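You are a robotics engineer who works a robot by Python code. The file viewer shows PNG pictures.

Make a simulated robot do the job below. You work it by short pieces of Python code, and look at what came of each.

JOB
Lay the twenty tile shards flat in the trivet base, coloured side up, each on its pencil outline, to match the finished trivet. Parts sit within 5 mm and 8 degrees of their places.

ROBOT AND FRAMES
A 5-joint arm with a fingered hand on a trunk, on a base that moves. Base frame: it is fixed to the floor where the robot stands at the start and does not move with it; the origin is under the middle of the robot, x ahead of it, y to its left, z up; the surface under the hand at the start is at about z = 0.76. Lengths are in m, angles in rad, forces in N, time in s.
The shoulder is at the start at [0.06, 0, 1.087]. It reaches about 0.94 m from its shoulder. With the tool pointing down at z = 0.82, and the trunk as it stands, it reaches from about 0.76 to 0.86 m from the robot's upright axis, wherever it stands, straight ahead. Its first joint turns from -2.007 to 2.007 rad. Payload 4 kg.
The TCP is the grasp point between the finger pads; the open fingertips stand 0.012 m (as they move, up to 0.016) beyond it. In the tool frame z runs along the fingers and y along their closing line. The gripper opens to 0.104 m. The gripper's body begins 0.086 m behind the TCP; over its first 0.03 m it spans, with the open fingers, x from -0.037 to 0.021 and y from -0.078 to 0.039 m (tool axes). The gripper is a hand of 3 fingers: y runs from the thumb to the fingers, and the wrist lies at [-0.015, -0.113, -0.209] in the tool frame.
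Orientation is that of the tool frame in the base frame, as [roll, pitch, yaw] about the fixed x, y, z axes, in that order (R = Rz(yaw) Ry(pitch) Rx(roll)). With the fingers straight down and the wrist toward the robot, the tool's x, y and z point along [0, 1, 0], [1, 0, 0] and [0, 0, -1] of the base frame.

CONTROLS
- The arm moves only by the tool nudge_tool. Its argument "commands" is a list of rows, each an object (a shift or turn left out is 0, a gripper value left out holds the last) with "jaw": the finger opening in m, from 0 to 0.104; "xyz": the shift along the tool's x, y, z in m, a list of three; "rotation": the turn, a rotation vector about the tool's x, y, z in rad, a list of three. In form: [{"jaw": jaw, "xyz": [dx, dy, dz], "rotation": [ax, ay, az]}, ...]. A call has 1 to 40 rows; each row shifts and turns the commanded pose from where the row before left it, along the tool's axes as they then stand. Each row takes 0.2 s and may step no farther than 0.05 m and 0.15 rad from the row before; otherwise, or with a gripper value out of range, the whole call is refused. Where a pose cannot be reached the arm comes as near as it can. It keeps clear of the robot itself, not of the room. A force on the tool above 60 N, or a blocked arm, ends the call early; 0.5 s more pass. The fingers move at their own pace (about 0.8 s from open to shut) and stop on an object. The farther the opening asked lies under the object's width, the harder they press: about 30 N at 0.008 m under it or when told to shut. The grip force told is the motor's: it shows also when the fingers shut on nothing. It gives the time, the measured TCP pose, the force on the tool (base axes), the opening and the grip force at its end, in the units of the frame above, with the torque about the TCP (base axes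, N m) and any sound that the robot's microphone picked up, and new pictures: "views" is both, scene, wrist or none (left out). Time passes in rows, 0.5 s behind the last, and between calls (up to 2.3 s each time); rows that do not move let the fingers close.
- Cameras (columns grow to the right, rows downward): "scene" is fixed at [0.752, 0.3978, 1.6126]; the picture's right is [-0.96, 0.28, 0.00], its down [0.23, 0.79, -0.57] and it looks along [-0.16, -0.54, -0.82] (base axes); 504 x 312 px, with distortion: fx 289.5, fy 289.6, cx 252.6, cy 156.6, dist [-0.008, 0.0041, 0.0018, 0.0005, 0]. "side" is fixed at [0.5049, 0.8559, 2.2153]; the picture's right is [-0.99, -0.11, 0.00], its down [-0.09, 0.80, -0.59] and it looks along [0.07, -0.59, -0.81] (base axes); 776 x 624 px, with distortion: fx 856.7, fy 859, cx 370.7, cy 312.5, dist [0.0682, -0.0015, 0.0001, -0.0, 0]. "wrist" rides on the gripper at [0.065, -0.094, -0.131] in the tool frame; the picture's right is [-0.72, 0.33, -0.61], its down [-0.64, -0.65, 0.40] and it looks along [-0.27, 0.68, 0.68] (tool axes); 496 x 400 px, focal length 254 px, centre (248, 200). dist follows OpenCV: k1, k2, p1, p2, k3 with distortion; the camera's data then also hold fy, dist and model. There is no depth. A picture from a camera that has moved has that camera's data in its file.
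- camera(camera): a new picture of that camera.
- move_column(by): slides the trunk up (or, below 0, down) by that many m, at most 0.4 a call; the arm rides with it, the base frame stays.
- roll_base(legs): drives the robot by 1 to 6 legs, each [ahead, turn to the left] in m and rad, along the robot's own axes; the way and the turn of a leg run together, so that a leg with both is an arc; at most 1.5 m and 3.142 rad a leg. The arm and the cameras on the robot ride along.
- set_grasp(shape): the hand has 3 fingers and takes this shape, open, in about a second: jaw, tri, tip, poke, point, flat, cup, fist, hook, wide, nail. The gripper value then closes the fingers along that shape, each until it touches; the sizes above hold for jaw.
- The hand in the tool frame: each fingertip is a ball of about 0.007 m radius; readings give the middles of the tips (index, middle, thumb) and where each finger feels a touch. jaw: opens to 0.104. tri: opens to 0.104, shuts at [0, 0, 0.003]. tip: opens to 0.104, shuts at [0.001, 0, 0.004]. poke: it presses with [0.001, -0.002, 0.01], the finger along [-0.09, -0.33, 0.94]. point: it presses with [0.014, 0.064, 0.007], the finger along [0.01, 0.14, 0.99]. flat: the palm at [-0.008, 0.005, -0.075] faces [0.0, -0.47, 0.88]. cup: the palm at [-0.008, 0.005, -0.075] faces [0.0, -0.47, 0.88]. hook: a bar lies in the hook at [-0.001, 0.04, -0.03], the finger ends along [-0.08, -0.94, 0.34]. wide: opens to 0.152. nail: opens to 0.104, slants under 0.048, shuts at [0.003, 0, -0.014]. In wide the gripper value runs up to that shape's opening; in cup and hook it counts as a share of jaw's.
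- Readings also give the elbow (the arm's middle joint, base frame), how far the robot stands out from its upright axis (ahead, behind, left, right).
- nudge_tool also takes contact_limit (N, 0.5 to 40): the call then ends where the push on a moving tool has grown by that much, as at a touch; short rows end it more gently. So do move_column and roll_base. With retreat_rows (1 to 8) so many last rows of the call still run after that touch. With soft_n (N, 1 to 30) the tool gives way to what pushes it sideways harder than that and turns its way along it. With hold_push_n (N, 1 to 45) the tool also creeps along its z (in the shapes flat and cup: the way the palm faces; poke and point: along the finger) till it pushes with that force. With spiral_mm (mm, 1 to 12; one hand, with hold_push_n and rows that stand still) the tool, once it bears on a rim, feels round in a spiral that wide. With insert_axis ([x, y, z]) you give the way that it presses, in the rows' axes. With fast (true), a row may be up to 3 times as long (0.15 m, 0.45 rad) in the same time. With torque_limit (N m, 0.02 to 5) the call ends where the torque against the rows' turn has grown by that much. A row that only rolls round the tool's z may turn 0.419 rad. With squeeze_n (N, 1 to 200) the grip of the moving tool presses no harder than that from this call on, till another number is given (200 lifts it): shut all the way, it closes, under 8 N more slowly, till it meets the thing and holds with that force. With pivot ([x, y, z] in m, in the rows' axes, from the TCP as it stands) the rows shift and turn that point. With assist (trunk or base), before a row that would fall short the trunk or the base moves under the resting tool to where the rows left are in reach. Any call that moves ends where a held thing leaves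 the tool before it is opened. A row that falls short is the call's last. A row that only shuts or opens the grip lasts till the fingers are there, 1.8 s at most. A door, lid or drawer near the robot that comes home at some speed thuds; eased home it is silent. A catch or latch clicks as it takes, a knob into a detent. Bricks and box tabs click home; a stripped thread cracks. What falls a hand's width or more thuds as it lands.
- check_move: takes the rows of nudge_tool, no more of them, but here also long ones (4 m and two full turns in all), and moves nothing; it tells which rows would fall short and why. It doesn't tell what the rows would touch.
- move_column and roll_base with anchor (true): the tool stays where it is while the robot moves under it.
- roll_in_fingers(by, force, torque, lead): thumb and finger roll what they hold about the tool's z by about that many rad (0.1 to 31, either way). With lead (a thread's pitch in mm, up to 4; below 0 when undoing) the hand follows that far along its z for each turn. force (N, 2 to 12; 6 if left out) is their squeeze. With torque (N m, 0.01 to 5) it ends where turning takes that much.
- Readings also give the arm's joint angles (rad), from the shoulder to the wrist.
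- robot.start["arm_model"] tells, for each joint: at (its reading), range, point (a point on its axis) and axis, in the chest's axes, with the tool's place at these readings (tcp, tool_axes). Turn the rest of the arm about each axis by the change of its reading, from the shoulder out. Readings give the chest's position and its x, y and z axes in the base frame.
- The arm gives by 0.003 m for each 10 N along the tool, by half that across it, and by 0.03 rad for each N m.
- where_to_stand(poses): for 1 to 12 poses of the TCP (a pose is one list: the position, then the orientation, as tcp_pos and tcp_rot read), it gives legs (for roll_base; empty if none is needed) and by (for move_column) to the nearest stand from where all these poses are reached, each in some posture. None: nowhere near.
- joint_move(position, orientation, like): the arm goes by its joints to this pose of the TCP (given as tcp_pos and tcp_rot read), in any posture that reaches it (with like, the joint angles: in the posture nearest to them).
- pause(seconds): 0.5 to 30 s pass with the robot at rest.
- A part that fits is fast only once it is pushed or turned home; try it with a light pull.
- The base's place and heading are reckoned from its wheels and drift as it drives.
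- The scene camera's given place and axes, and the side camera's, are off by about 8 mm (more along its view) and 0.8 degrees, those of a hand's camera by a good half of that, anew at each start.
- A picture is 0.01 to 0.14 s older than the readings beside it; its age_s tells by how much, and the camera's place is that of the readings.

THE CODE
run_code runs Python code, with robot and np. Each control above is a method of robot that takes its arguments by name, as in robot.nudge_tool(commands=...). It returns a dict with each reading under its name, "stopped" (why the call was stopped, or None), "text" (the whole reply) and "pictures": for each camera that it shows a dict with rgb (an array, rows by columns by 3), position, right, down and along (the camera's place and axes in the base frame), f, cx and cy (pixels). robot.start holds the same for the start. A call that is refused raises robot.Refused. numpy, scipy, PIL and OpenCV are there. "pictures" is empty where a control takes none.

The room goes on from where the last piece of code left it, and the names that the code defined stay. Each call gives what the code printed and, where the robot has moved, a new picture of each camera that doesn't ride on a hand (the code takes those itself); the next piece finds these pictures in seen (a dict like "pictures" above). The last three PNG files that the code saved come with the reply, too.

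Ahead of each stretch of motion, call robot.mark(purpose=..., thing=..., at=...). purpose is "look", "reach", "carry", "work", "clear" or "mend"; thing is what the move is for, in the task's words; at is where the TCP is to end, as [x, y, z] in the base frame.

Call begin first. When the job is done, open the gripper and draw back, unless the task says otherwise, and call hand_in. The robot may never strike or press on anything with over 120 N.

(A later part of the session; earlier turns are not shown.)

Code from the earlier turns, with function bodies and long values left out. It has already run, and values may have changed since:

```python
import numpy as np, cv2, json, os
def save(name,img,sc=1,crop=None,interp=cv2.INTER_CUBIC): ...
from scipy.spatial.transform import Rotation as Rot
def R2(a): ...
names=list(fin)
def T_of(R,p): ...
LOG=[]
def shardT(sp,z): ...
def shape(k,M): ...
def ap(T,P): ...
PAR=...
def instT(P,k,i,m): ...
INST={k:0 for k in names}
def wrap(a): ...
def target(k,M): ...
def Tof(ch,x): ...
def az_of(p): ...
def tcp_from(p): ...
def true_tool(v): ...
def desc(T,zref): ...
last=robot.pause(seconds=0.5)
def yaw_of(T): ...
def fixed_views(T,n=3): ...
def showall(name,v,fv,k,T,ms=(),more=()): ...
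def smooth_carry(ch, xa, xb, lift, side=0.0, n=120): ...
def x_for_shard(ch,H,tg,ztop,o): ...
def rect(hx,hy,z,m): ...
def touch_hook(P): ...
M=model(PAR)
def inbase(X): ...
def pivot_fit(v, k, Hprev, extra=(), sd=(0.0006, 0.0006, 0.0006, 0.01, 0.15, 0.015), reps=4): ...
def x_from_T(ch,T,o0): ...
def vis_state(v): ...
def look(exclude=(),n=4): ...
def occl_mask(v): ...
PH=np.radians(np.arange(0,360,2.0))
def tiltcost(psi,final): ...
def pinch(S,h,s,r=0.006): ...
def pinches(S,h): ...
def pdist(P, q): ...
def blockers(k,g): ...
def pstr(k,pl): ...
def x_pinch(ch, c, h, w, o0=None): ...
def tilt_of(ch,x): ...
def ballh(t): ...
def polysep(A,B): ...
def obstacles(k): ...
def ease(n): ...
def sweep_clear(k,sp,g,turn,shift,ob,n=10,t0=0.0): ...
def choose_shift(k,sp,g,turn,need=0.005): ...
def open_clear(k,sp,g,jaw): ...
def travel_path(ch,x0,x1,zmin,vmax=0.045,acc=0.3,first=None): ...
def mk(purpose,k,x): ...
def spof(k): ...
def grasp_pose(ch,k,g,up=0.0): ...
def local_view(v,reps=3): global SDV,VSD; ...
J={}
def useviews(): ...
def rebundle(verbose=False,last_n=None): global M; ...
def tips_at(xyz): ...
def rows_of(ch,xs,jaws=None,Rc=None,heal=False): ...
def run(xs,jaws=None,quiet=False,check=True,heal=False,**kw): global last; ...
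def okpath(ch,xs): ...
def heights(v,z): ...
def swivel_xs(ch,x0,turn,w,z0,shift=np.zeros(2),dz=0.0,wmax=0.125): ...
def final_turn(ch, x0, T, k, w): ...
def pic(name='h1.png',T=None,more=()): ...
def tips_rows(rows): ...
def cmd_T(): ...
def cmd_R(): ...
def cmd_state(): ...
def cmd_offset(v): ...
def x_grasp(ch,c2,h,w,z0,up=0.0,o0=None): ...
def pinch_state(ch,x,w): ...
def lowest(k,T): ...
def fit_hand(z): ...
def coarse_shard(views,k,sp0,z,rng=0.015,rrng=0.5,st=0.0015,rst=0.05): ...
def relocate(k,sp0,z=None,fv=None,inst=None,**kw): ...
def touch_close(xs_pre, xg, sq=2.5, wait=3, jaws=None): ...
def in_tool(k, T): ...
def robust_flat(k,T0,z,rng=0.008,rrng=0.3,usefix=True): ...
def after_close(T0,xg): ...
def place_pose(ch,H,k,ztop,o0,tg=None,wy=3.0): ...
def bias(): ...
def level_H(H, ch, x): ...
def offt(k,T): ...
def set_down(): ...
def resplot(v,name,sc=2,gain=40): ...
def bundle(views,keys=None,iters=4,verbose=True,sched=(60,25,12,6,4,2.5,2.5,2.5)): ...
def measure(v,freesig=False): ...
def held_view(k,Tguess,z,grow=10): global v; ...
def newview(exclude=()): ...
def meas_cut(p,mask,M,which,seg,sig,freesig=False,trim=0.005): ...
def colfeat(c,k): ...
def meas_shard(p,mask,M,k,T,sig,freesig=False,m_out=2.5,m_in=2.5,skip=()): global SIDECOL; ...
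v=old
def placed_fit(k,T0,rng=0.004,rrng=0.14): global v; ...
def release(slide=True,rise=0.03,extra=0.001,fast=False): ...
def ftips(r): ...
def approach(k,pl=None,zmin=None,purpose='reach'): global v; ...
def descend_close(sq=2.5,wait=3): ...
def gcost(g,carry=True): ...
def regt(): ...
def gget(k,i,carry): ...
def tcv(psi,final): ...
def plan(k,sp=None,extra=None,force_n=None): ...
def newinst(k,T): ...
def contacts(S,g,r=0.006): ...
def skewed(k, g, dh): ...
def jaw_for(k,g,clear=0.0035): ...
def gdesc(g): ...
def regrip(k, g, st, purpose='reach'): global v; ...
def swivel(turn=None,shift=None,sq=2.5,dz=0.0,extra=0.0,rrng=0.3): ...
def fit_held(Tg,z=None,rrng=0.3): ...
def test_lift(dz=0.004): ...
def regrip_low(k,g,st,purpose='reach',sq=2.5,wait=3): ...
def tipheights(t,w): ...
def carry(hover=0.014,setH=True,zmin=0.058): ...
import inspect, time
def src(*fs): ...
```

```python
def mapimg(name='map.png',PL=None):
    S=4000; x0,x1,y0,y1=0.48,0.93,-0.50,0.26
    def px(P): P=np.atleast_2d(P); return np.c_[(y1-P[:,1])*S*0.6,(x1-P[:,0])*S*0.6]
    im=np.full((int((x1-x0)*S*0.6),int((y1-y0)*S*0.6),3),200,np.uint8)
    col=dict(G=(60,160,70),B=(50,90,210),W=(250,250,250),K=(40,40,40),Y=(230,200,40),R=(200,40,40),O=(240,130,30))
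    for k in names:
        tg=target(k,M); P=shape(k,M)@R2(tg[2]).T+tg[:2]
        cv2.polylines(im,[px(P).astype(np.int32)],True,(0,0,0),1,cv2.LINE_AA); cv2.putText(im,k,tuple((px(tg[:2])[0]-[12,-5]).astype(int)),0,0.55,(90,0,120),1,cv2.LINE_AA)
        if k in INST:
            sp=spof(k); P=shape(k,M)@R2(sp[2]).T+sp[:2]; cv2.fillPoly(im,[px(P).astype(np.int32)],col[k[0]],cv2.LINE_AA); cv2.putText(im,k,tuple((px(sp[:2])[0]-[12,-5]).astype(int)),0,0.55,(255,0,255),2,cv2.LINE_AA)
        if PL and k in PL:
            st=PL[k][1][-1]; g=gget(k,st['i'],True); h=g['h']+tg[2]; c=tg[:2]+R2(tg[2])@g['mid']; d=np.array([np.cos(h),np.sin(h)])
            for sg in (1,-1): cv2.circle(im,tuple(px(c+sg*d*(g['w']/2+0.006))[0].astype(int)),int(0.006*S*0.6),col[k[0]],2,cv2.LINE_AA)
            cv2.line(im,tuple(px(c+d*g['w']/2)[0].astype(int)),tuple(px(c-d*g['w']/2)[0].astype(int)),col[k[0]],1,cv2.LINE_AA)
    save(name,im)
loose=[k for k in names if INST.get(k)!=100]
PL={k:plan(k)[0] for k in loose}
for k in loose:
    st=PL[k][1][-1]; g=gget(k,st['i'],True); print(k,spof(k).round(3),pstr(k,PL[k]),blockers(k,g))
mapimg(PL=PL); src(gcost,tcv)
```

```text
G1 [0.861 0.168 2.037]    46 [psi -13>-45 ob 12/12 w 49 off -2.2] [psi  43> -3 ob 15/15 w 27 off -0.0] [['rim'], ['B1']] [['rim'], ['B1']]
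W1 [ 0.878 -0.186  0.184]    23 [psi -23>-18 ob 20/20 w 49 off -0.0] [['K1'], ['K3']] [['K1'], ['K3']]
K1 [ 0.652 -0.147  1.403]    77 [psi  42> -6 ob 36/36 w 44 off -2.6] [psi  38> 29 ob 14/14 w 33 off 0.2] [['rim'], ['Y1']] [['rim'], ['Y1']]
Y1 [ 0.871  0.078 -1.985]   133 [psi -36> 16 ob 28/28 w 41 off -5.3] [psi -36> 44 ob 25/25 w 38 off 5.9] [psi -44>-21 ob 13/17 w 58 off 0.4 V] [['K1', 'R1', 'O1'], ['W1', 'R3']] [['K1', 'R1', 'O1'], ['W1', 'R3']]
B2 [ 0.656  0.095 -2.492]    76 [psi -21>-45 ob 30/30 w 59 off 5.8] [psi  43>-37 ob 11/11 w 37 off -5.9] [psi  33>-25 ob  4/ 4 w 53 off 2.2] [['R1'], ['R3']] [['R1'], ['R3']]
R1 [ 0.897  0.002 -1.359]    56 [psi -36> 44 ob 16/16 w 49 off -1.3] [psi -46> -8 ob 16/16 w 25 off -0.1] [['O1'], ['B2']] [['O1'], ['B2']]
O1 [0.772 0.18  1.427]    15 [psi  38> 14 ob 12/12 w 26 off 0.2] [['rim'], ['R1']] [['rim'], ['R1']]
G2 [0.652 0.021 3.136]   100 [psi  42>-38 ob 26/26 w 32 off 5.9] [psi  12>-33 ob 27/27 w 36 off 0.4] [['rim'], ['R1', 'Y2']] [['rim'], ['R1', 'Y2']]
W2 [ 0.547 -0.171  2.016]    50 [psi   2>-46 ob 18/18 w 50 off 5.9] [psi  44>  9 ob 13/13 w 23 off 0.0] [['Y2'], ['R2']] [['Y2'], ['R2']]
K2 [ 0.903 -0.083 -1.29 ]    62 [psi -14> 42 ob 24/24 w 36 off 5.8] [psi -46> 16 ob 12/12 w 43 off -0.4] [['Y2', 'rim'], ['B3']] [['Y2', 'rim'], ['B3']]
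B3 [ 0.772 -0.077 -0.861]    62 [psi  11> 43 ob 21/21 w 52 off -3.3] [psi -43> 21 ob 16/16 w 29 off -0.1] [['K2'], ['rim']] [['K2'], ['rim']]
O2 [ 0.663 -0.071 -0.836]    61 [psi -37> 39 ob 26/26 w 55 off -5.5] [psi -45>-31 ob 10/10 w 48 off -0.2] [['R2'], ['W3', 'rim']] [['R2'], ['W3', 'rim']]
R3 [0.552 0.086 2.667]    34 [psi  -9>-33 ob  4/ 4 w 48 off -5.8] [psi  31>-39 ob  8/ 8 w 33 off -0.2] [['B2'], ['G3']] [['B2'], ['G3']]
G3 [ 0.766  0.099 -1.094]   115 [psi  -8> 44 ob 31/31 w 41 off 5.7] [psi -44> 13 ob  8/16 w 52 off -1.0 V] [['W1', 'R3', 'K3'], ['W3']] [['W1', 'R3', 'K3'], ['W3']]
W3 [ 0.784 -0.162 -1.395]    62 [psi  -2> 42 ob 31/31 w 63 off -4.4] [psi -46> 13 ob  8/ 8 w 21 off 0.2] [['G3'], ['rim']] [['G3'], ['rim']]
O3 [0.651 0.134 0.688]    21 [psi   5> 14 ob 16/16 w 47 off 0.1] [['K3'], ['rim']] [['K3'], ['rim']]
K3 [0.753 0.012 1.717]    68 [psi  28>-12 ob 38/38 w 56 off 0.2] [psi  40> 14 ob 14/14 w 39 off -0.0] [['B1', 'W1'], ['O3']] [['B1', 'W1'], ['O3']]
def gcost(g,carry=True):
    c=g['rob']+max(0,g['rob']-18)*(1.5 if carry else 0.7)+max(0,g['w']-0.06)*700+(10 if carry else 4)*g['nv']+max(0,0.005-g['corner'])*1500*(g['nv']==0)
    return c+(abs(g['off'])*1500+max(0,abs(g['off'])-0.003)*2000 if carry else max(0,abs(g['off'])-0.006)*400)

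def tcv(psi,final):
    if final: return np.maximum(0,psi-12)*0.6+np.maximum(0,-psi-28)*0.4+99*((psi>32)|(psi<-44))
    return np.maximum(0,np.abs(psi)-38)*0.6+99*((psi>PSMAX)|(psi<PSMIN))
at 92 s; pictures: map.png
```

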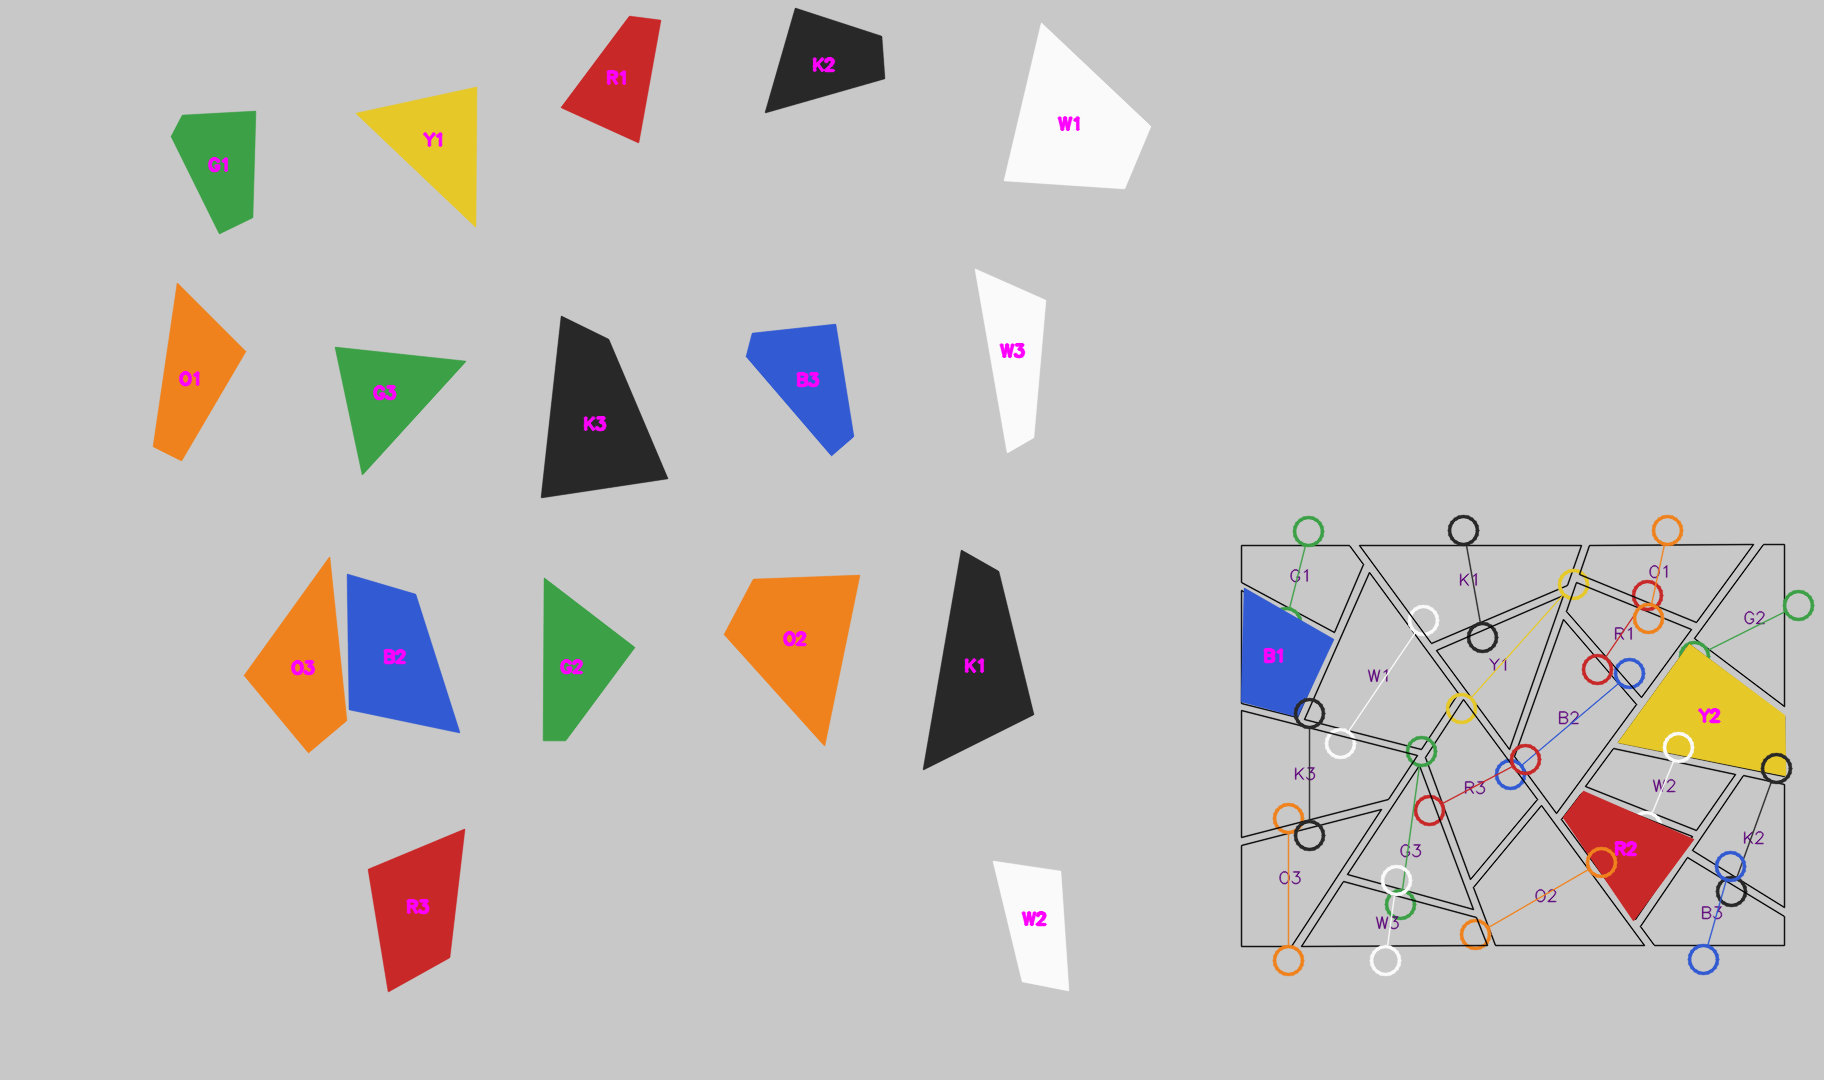

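```python
ch,x0=cmd_state()
for ps in (-45,-39,-32,-25,-15,0,10,20,30,40):
    c=np.array([0.6,-0.355]); x=x_grasp(ch,c,az_of(c)+np.radians(ps),0.033,M['zf']); T=Tof(ch,x); t=np.arcsin(T[2,0]); print(ps,'tilt %.0f'%np.degrees(t),'ytilt %.0f'%np.degrees(np.arcsin(T[2,1])),np.round(np.array(tipheights(t,0.033))*1e3,1))
def finals(k,lo=-44,hi=32,top=12):
    tg=target(k,M); ph=np.tile(PH,2); out=[]
    for i in range(360):
        ps=np.degrees(wrap(ph[i]+tg[2]-az_of(tg)))
        if lo<=ps<=hi:
            g=gget(k,i,True); out.append((ps,i,g))
    out.sort(key=lambda t:t[0])
    for ps,i,g in out:
        if g['rob']<30 and abs(g['off'])<0.004: print('  i%d psi %.0f'%(i,ps),gdesc(g),'rob %.0f'%g['rob'],blockers(k,g))
finals('R3')
for xs,r in LOG:
    if r['gripper_force']>2 and np.linalg.norm(xs[0][:2]-xs[-1][:2])>0.1:
        T=Tof(ch,xs[-1]); print('carry psi %.0f tilt %.0f'%(np.degrees(wrap(np.arctan2(T[1,1],T[0,1])-az_of(xs[-1][:2]))),np.degrees(np.arcsin(T[2,0]))),r['gripper_width'])
```

```text
-45 tilt 38 ytilt -1 [7.8 9.7]
-39 tilt 30 ytilt -1 [7.8 9.7]
-32 tilt 23 ytilt -1 [7.7 9.5]
-25 tilt 17 ytilt -1 [7.5 9.2]
-15 tilt 9 ytilt -1 [7.1 8.7]
0 tilt -1 ytilt -0 [6.9 8.1]
10 tilt -8 ytilt -1 [7.  8.6]
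20 tilt -15 ytilt -1 [7.4 9.1]
30 tilt -24 ytilt -1 [7.7 9.5]
40 tilt -34 ytilt -1 [7.8 9.7]
  i147 psi -43 slant [-2. 14.] w 33 off -0.2 corner 14.6 rob 14 [['B2'], ['G3']]
  i148 psi -41 slant [-5. 11.] w 33 off -0.2 corner 15.5 rob 11 [['B2'], ['G3']]
  i149 psi -39 slant [-8.  8.] w 33 off -0.2 corner 16.3 rob 8 [['B2'], ['G3']]
  i150 psi -37 slant [-10.   6.] w 33 off -0.2 corner 17.2 rob 10 [['Y1', 'B2'], ['G3']]
  i151 psi -35 slant [-13.   3.] w 33 off -0.1 corner 18.0 rob 13 [['Y1', 'B2'], ['G3']]
  i152 psi -33 slant [-16.   0.] w 33 off -0.1 corner 18.8 rob 16 [['Y1', 'B2'], ['G3']]
  i153 psi -31 slant [-18.  -2.] w 34 off -0.1 corner 19.7 rob 18 [['Y1', 'B2'], ['G3']]
  i154 psi -29 slant [-21.  -5.] w 34 off -0.1 corner 20.5 rob 21 [['Y1', 'B2'], ['G3']]
  i155 psi -27 slant [-24.  -8.] w 34 off -0.1 corner 21.4 rob 24 [['Y1', 'B2'], ['G3']]
  i156 psi -25 slant [-26. -10.] w 35 off -0.1 corner 22.2 rob 26 [['Y1', 'B2'], ['G3']]
  i157 psi -23 slant [-29. -13.] w 35 off -0.1 corner 23.0 rob 29 [['Y1', 'B2'], ['G3']]
  i181 psi 25 slant [-2. -0.] w 75 off 3.6 corner 0.0 V V rob 17 [['W1', 'Y1'], ['O2', 'G3', 'W3']]
  i182 psi 27 slant [12. 15.] w 74 off 3.6 corner 0.0 V V rob 30 [['W1', 'Y1'], ['O2', 'G3', 'W3']]
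carry psi -10 tilt 6 0.0341
carry psi -9 tilt 5 0.0271
carry psi 8 tilt -7 0.0347
at 92 s; pictures: scene, side
```

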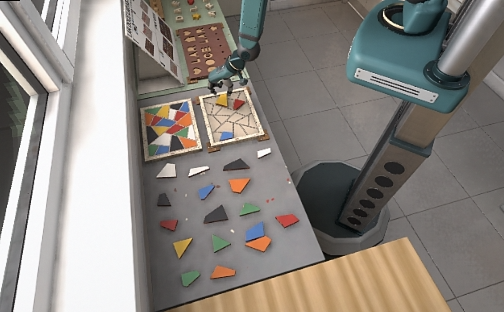

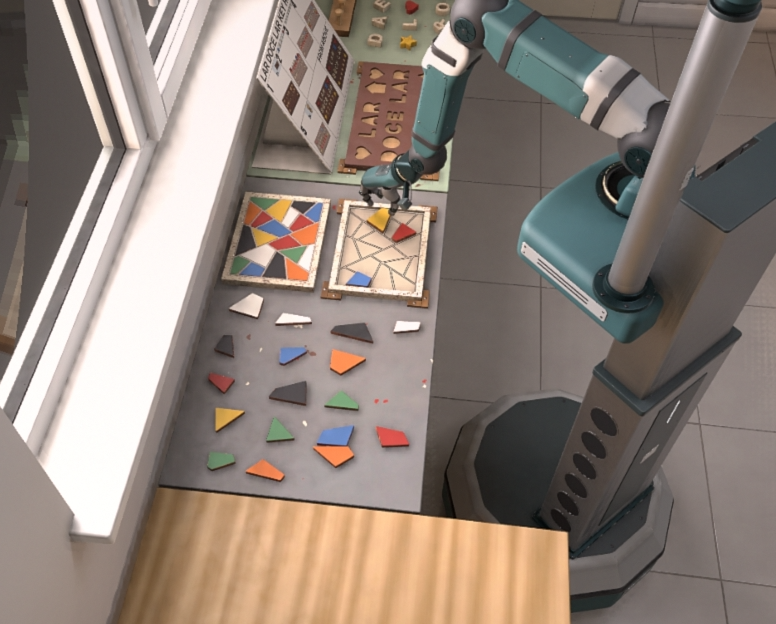

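```python
print({k:np.round(x,4) for k,x in PAR.items() if not k.startswith(('s:','v','l')) and np.size(x)<8}); print(M.keys()); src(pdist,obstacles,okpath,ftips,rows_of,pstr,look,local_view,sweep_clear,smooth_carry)
```

```text
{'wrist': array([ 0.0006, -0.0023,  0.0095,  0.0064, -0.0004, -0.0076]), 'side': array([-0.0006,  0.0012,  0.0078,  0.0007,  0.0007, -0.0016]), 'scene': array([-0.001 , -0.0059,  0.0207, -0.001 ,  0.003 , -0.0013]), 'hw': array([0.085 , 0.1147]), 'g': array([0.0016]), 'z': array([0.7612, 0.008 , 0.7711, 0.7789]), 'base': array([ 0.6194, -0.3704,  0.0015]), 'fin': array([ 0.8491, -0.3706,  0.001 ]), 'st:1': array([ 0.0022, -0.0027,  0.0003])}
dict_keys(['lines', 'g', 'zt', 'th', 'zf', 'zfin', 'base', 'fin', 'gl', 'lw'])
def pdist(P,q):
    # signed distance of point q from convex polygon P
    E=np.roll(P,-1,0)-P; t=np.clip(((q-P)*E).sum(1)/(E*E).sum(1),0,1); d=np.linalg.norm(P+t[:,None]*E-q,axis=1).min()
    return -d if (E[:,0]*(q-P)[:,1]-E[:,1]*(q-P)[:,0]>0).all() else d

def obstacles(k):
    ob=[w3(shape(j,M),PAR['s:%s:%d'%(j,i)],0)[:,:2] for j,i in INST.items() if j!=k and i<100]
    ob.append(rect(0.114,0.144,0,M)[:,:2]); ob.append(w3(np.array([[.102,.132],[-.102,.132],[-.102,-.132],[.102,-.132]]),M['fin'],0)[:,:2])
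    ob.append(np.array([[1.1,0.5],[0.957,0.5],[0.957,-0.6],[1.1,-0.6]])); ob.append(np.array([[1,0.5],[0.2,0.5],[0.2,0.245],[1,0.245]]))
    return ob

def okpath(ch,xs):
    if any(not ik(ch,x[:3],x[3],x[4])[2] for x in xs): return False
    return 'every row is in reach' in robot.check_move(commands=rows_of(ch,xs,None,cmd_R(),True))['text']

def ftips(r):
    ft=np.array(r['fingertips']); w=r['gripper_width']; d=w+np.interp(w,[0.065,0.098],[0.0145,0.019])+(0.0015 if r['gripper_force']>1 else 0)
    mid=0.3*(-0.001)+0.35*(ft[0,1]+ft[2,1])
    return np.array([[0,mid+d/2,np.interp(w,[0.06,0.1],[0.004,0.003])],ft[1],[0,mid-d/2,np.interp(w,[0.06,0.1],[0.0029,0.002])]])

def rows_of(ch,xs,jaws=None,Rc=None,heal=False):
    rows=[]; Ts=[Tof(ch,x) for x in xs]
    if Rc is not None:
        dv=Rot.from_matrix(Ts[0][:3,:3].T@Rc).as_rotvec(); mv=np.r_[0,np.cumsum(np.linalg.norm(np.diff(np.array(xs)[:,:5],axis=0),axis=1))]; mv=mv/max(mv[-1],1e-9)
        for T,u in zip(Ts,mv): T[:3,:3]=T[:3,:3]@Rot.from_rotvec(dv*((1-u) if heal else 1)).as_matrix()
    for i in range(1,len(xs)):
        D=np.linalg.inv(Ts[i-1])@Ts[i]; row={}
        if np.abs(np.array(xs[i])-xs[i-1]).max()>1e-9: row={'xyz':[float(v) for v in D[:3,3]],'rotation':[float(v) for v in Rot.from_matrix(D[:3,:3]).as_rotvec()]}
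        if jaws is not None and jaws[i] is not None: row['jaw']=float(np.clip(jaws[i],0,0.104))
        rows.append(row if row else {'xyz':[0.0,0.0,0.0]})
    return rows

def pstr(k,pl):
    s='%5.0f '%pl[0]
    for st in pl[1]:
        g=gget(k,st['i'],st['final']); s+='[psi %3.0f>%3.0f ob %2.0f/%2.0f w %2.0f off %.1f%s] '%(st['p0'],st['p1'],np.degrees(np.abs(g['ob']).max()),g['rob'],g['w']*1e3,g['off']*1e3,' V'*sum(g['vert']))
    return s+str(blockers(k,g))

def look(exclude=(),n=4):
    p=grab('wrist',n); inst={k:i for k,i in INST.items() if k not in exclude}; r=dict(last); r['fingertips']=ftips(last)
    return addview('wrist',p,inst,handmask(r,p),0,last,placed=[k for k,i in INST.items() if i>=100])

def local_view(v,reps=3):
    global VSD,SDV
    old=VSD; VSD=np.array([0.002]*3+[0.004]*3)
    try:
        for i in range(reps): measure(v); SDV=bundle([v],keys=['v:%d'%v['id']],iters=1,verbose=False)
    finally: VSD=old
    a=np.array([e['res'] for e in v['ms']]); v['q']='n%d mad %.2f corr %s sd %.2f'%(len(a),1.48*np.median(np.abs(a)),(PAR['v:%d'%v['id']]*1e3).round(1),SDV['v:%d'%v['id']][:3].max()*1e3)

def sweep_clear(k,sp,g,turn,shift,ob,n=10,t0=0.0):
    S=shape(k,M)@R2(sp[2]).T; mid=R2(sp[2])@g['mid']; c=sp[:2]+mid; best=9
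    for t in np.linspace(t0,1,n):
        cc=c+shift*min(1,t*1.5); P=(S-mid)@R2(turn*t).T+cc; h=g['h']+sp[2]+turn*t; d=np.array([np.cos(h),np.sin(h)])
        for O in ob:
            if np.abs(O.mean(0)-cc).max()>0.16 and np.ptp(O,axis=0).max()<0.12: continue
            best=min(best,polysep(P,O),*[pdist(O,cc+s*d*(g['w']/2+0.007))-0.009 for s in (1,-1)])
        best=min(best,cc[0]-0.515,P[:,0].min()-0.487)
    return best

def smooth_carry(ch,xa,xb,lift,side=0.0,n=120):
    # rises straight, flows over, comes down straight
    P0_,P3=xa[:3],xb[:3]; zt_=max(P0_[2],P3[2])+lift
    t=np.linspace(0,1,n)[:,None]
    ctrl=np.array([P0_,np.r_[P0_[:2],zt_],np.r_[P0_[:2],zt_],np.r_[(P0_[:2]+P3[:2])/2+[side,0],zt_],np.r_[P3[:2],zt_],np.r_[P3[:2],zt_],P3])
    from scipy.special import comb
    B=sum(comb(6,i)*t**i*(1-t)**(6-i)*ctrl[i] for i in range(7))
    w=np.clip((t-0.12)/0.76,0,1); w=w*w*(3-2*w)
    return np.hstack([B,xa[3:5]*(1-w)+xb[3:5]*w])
at 92 s; pictures: none, as the robot has not moved
```

```python
def poly_at(k,sp): return shape(k,M)@R2(sp[2]).T+sp[:2]
def gaps(k,sp):
    P=poly_at(k,sp); out={}
    for j,i in INST.items():
        if i>=100 and j!=k and np.linalg.norm(spof(j)[:2]-sp[:2])<0.11:
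            s=polysep(P,poly_at(j,spof(j)))
            if s<0.008: out[j]=s
    Q=(P-M['base'][:2])@R2(M['base'][2]); hw=PAR['hw']+0.0014
    for n,s in (('rimx',hw[0]-np.abs(Q[:,0]).max()),('rimy',hw[1]-np.abs(Q[:,1]).max())):
        if s<0.008: out[n]=s
    return out
def gstr(k,T): return {j:round(s*1e3,1) for j,s in gaps(k,np.r_[T[:2,3],yaw_of(T)]).items()}
def aim(k):
    from scipy.optimize import minimize
    tg=target(k,M); sc=np.array([1e-3,1e-3,np.radians(1.5)])
    f=lambda u: sum(np.exp(-(s-0.003)/0.001) for s in gaps(k,tg+u*sc).values())+1.5*(u*u).sum()
    o=minimize(f,np.zeros(3),method='Nelder-Mead',options=dict(initial_simplex=np.r_[np.zeros((1,3)),np.eye(3)*0.4],xatol=0.02,fatol=0.002)); return tg+o.x*sc
def under(k,q,r=0.0095):
    z=M['zf']; n=[]
    for j,i in INST.items():
        if i>=100 and j!=k and pdist(poly_at(j,spof(j)),q)<r: z=max(z,M['zf']+M['th']); n.append(j)
    if (np.abs((q-M['base'][:2])@R2(M['base'][2]))>PAR['hw']+0.0014-r).any(): z=max(z,M['zf']+0.0075); n.append('rim')
    return z,n
def tiplows(T):
    tips=ap(T,ftips(last))[[0,2]]; return tips,tips[:,2]-(np.array(tipheights(np.arcsin(T[2,0]),J['g']['w']))-0.0005)
def drop_pose(clear=0.0008,tg=None):
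    k=J['k']; ch,xc=cmd_state(); xv=vis_state(v)[1]; H=level_H(np.linalg.inv(Tof(ch,xv))@J['T'],ch,xv); tg=aim(k) if tg is None else tg
    xp,Ts=place_pose(ch,H,k,M['zf']+M['th']+0.0085,xv[3:],tg); tips,low=tiplows(Tof(ch,xp)); u=[under(k,t[:2]) for t in tips]
    dz=max(z+clear-l for (z,n),l in zip(u,low)); xp[2]+=dz; Ts[2,3]+=dz
    print('aim',((tg-target(k,M))*[1e3,1e3,57.3]).round(1),'plan',desc(Ts,M['zf']),'under tips',[n for z,n in u],'tip lows',((low+dz-M['zf'])*1e3).round(1))
    return xp
def lower(clear=0.0008,tg=None):
    k=J['k']; ch,xc=cmd_state(); xp=drop_pose(clear,tg)+bias(); print('move',((xp-xc)*1e3).round(1))
    xs=[xc,np.r_[xp[:2],(xc[2]+2*xp[2])/3,xp[3:]],xp]; mk('carry',k,xp); run(np.array(xs),contact_limit=1.2)
    held_view(k,tcp_from(robot.camera(camera='wrist')['pictures']['wrist'])@J['H'],M['zf']); print(v['q'],'cmd-seen',(cmd_offset(v)*1e3).round(1)); fit_hand(M['zf'])
    print('tip lows',((tiplows(true_tool(v))[1]-M['zf'])*1e3).round(1),'gaps',gstr(k,J['T']))
approach('W2',PL['W2'])
```

```text
W2    50 [psi   2>-46 ob 18/18 w 50 off 5.9] [psi  44>  9 ob 13/13 w 23 off 0.0] [['Y2'], ['R2']]
finger room 39.3 sweep (array([0., 0.]), np.float64(0.017966117905248873))
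  n9 2.2s cmdoff [ 0. -1.  0.] err [-0.   0.2 -0.4 -1.5 -0.1] F [-0.7, 0.2, 0.3] w 52.5 grip 0.1
n44 mad 0.22 corr [-0.3  0.8 -0.7  1.9  0.3 -0.5] sd 0.11 cmd-seen [1.4 0.4 1.  1.4 3.4]
at 95 s; pictures: scene, side
```

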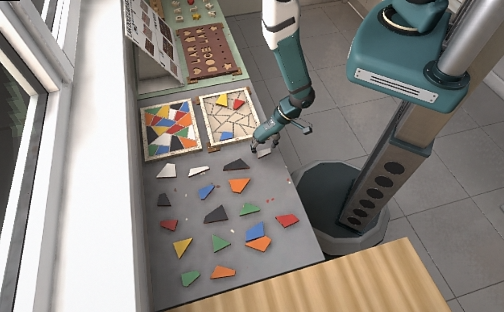

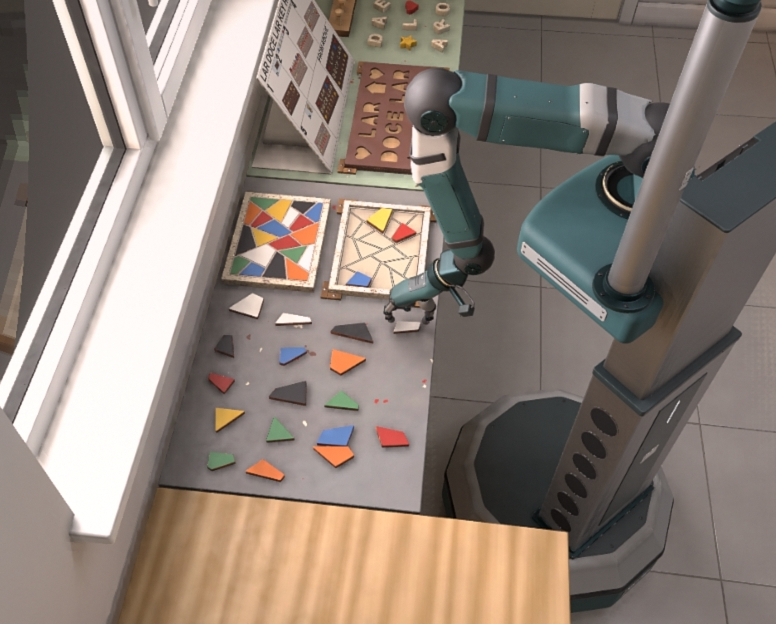

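```python
descend_close(); fv=pic()
```

```text
n10 3.2s cmdoff [-0.  0. -0.] err [ 0.9 -0.1  2.   1.   4.2] F [-0.9, -0.6, 1.7] w 45.7 grip 2.8
   >> mean force: [-0.26, 0.27, 1.05]
   >> touch: [[0.0013, 0.0271, 0.0058], -, [-0.0025, -0.0249, 0.002]]
   >> a touch in row 6; it went on from row 7
n38 mad 0.22 corr [ 0.3  1.   0.5  1.5 -0.3 -0.7] sd 0.14 cmd-plan [-0.6  0.1 -0.7  0.  -0. ] cmd-seen [ 0.2  0.1  0.9  0.5 -0.4] balls [6.2 7. ]
was xy [ 546.8 -170.9] top 8.0 yaw 115.5 tilt(0.0,0.0)
now xy [ 549.2 -171. ] top 8.0 yaw 116.4 tilt(0.0,-0.0) [array([-0. ,  0.1]), array([ 0. , -0.9]), array([-0.5,  0.4]), array([-0.2, -0. ])] slant [-15. -16.] off -5.5 w 49.5
at 98 s; pictures: scene, side, h1.png
```

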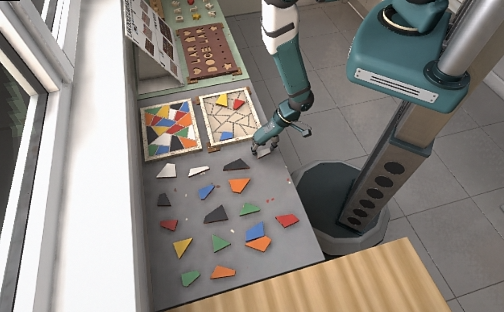

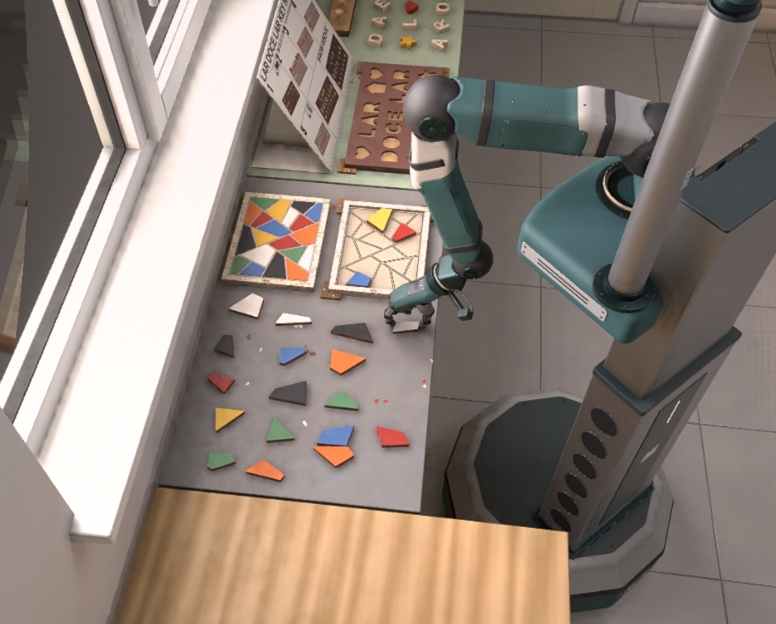

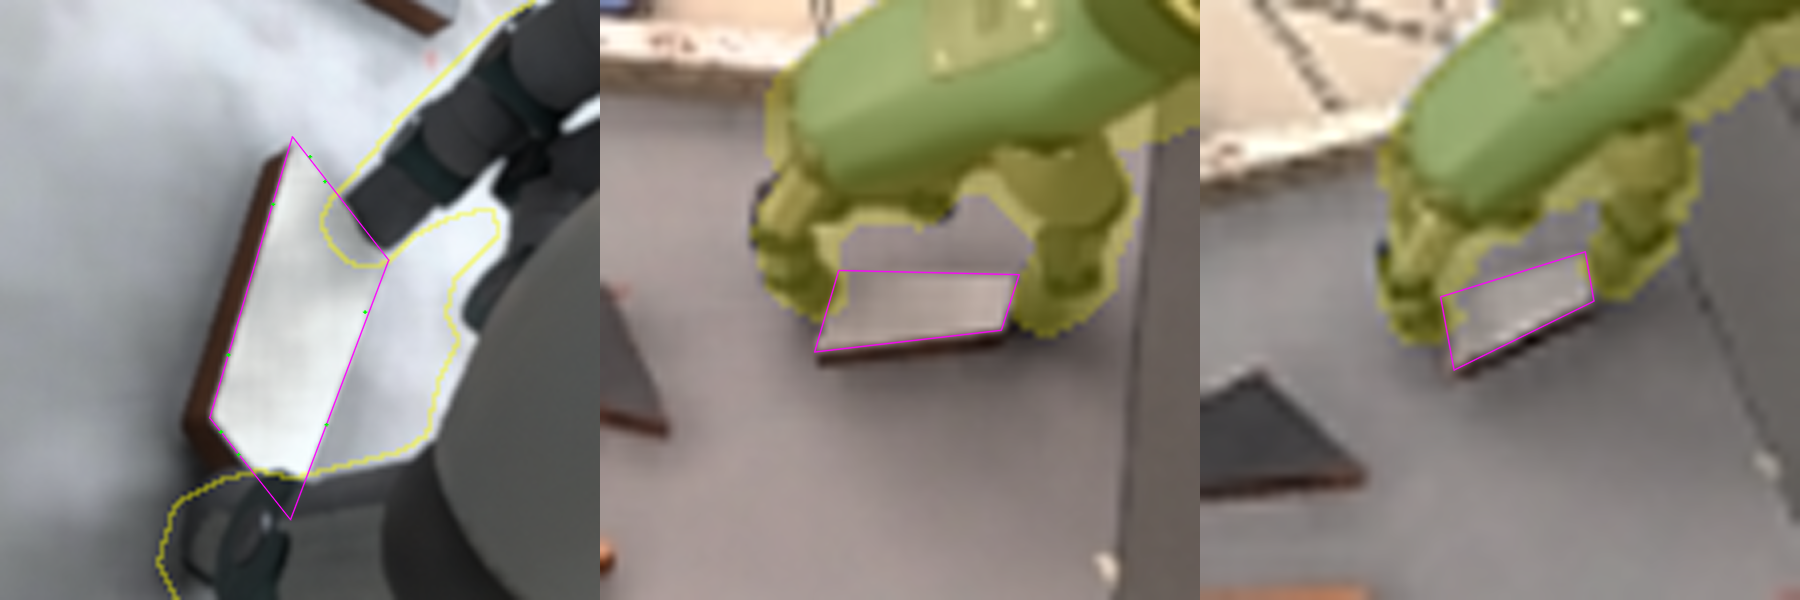

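```python
swivel(); fv=pic()
newinst('W2',J['T']); pl=plan('W2')[0]; print(pstr('W2',pl))
```

```text
sweep room 18.2
turn -48.0 shift [0. 0.] psi end -45
  n10 2.5s cmdoff [ 0. -0.  0.] err [ 0.7  1.1 -1.  -1.2  4.4] F [1.0, -0.1, 0.8] w 45.8 grip 2.4
   >> touch: [[0.0012, 0.0249, 0.0037], -, [-0.0018, -0.024, 0.0033]]
n59 mad 0.24 corr [-0.5  0.6 -1.1  0.   2.2 -1.4] sd 0.16 balls [7.4 8.4] cmd-seen [ 0.3 -1.2  0.8  1.4  0.5]
expect xy [ 551.7 -177.3] top 8.0 yaw 68.4 tilt(-0.0,-0.0)
free   xy [ 555.7 -180.5] top 9.5 yaw 69.0 tilt(-14.5,-22.9) [array([ 0.1, -0.1]), array([-0.3,  0.3]), array([-0. ,  0.1])]
flat   xy [ 558.6 -182.5] top 8.0 yaw 68.8 tilt(0.0,0.0) [array([ 0. , -0.8]), array([-2.4,  0.4]), array([-0.1, -0.1])] slant [-14. -16.] off -5.5 w 49.4
still needs -39.2
   28 [psi  43>  5 ob 19/19 w 24 off 0.0] [['Y2'], ['R2']]
at 100 s; pictures: scene, side, h1.png
```

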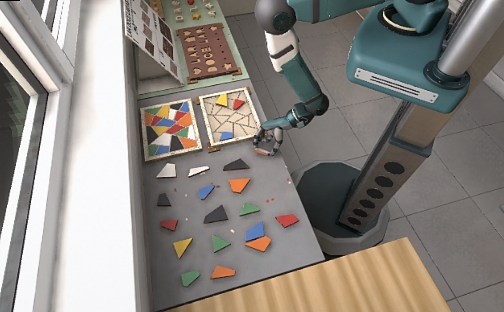

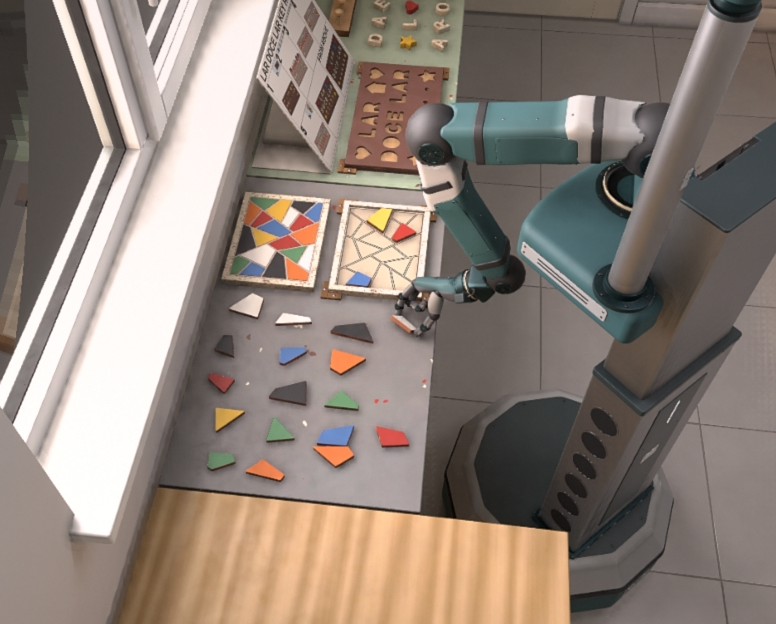

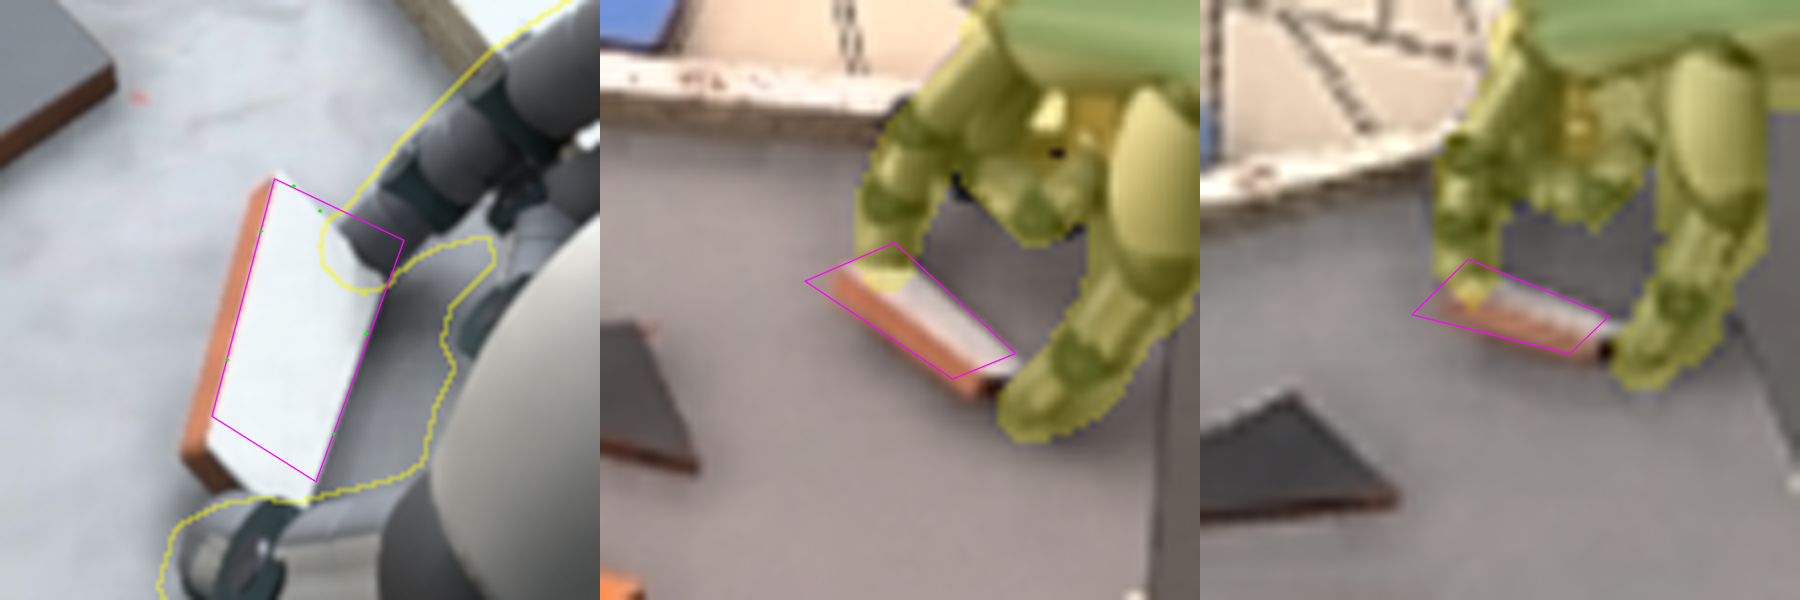

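```python
def settle(k,T,z):
    # where a tipped shard comes to lie when let go: its lowest bottom corner stays
    S=shape(k,M); B=ap(T,S)-T[:3,2]*M['th']; i=B[:,2].argmin(); n=T[:3,2]; ax=np.cross(n,[0,0,1.]); s=np.linalg.norm(ax)
    R=Rot.from_rotvec(ax/max(s,1e-9)*np.arcsin(s)).as_matrix(); T2=T_of(R,B[i]-R@B[i])@T
    return shardT(np.r_[T2[:2,3],yaw_of(T2)],z+M['th'])
Ts=settle('W2',J['Tfree'],M['zt']); print(desc(Ts,M['zt'])); PAR['s:W2:%d'%INST['W2']]=np.r_[Ts[:2,3],yaw_of(Ts)]
pl=plan('W2')[0]; print(pstr('W2',pl)); st=pl[1][0]; print(gdesc(gget('W2',st['i'],True)))
regrip('W2',gget('W2',st['i'],st['final']),st); J['T']=instT(PAR,'W2',INST['W2'],M); fv=pic()
```

```text
xy [ 558.7 -175.7] top 8.0 yaw 69.0 tilt(0.0,0.0)
   27 [psi  42>  5 ob 19/19 w 24 off 0.0] [['Y2'], ['R2']]
slant [ 9. 19.] w 24 off 0.0 corner 21.2
regrip slant [ 9. 19.] w 24 off 0.0 corner 21.2 jaw 29 psi 42 room 28.0
  n18 4.6s cmdoff [ 0.  0. -0.] err [ 0.3 -1.2  1.5  1.  -3.5] F [-0.1, -1.0, -0.8] w 29.3 grip 0.2
n31 mad 0.25 corr [-0.5  1.8  1.   3.5  1.8 -0.7] sd 0.28 cmd-seen [-1.2  2.   1.4  0.9  7.5] shard moved [-3.1  2.2  1.6] [array([-0.,  0.]), array([0., 0.]), array([-0. ,  0.1])]
at 105 s; pictures: scene, side, h1.png
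```

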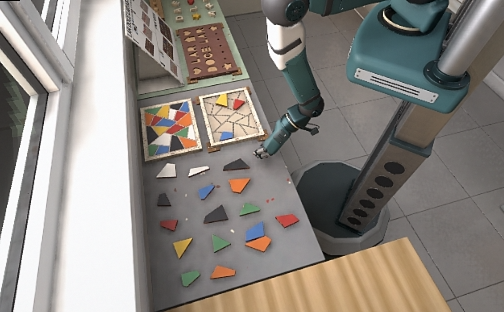

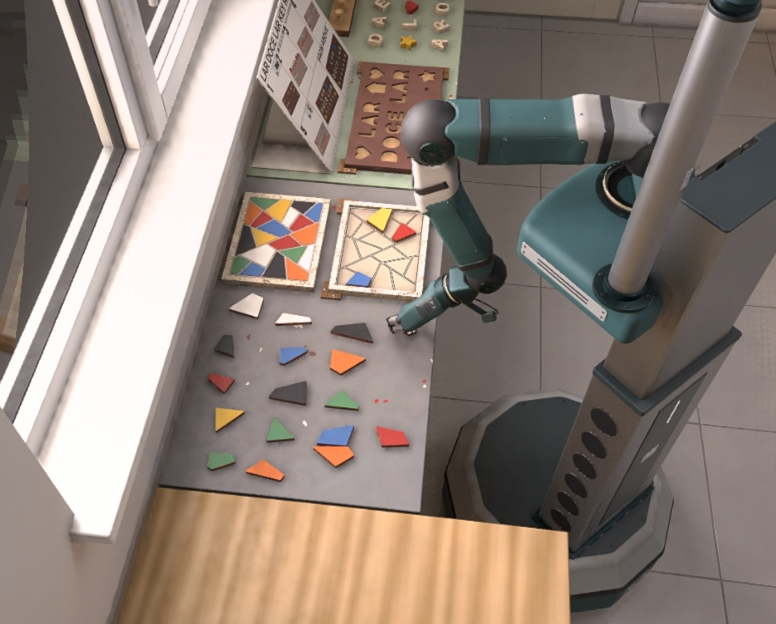

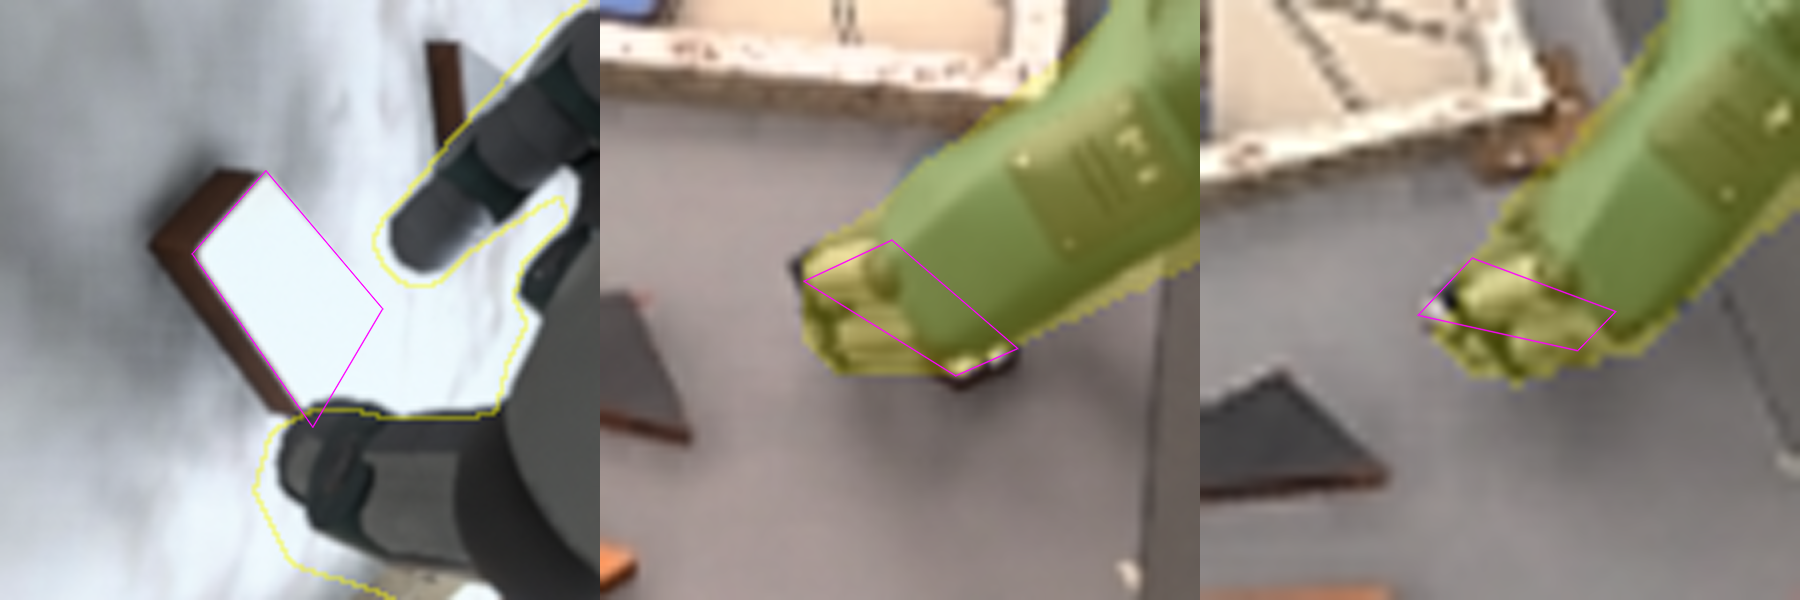

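```python
def pick_g(k,psi,final=True,near=None):
    # the tabulated pinch whose heading is nearest to psi at the shard's present pose
    sp=spof(k); ph=np.tile(PH,2); ps=np.degrees(wrap(ph+sp[2]-az_of(sp))); c=[i for i in range(360) if abs(ps[i]-psi)<=1.01]
    i=min(c,key=lambda i:gcost(gget(k,i,final),final)); return i,gget(k,i,final),ps[i]
i,g,ps=pick_g('W2',43.5); print(i,ps,gdesc(g)); J['g']=g; J['st']=dict(J['st'],i=i)
descend_close(); fv=pic()
```

```text
167 43.37834526590149 slant [ 9. 19.] w 24 off 0.0 corner 21.2
  n10 2.8s cmdoff [ 0. -0.  0.] err [0.2 0.6 1.6 0.6 3.3] F [0.1, 0.4, -0.3] w 20.0 grip 2.6
   >> mean force: [0.04, -0.04, 0.22]
   >> touch: [[-0.0008, 0.0107, 0.0047], -, [0.0006, -0.0128, 0.0032]]
   >> a touch in row 7; it went on from row 8
n22 mad 0.20 corr [-0.5  0.1  1.   0.7  1.7 -0.5] sd 0.39 cmd-plan [ 0.3 -0.5 -1.2 -0.6  0.7] cmd-seen [-1.2  1.3  1.4  0.1  6.1] balls [6.2 8.4]
was xy [ 555.6 -173.5] top 8.0 yaw 70.6 tilt(0.0,0.0)
now xy [ 556.6 -172.9] top 8.0 yaw 69.7 tilt(-0.0,-0.0) [array([-0.1,  0.1]), array([0. , 0.1]), array([0.1, 0.3])] slant [17.  7.] off -1.0 w 23.6
at 108 s; pictures: scene, side, h1.png
```

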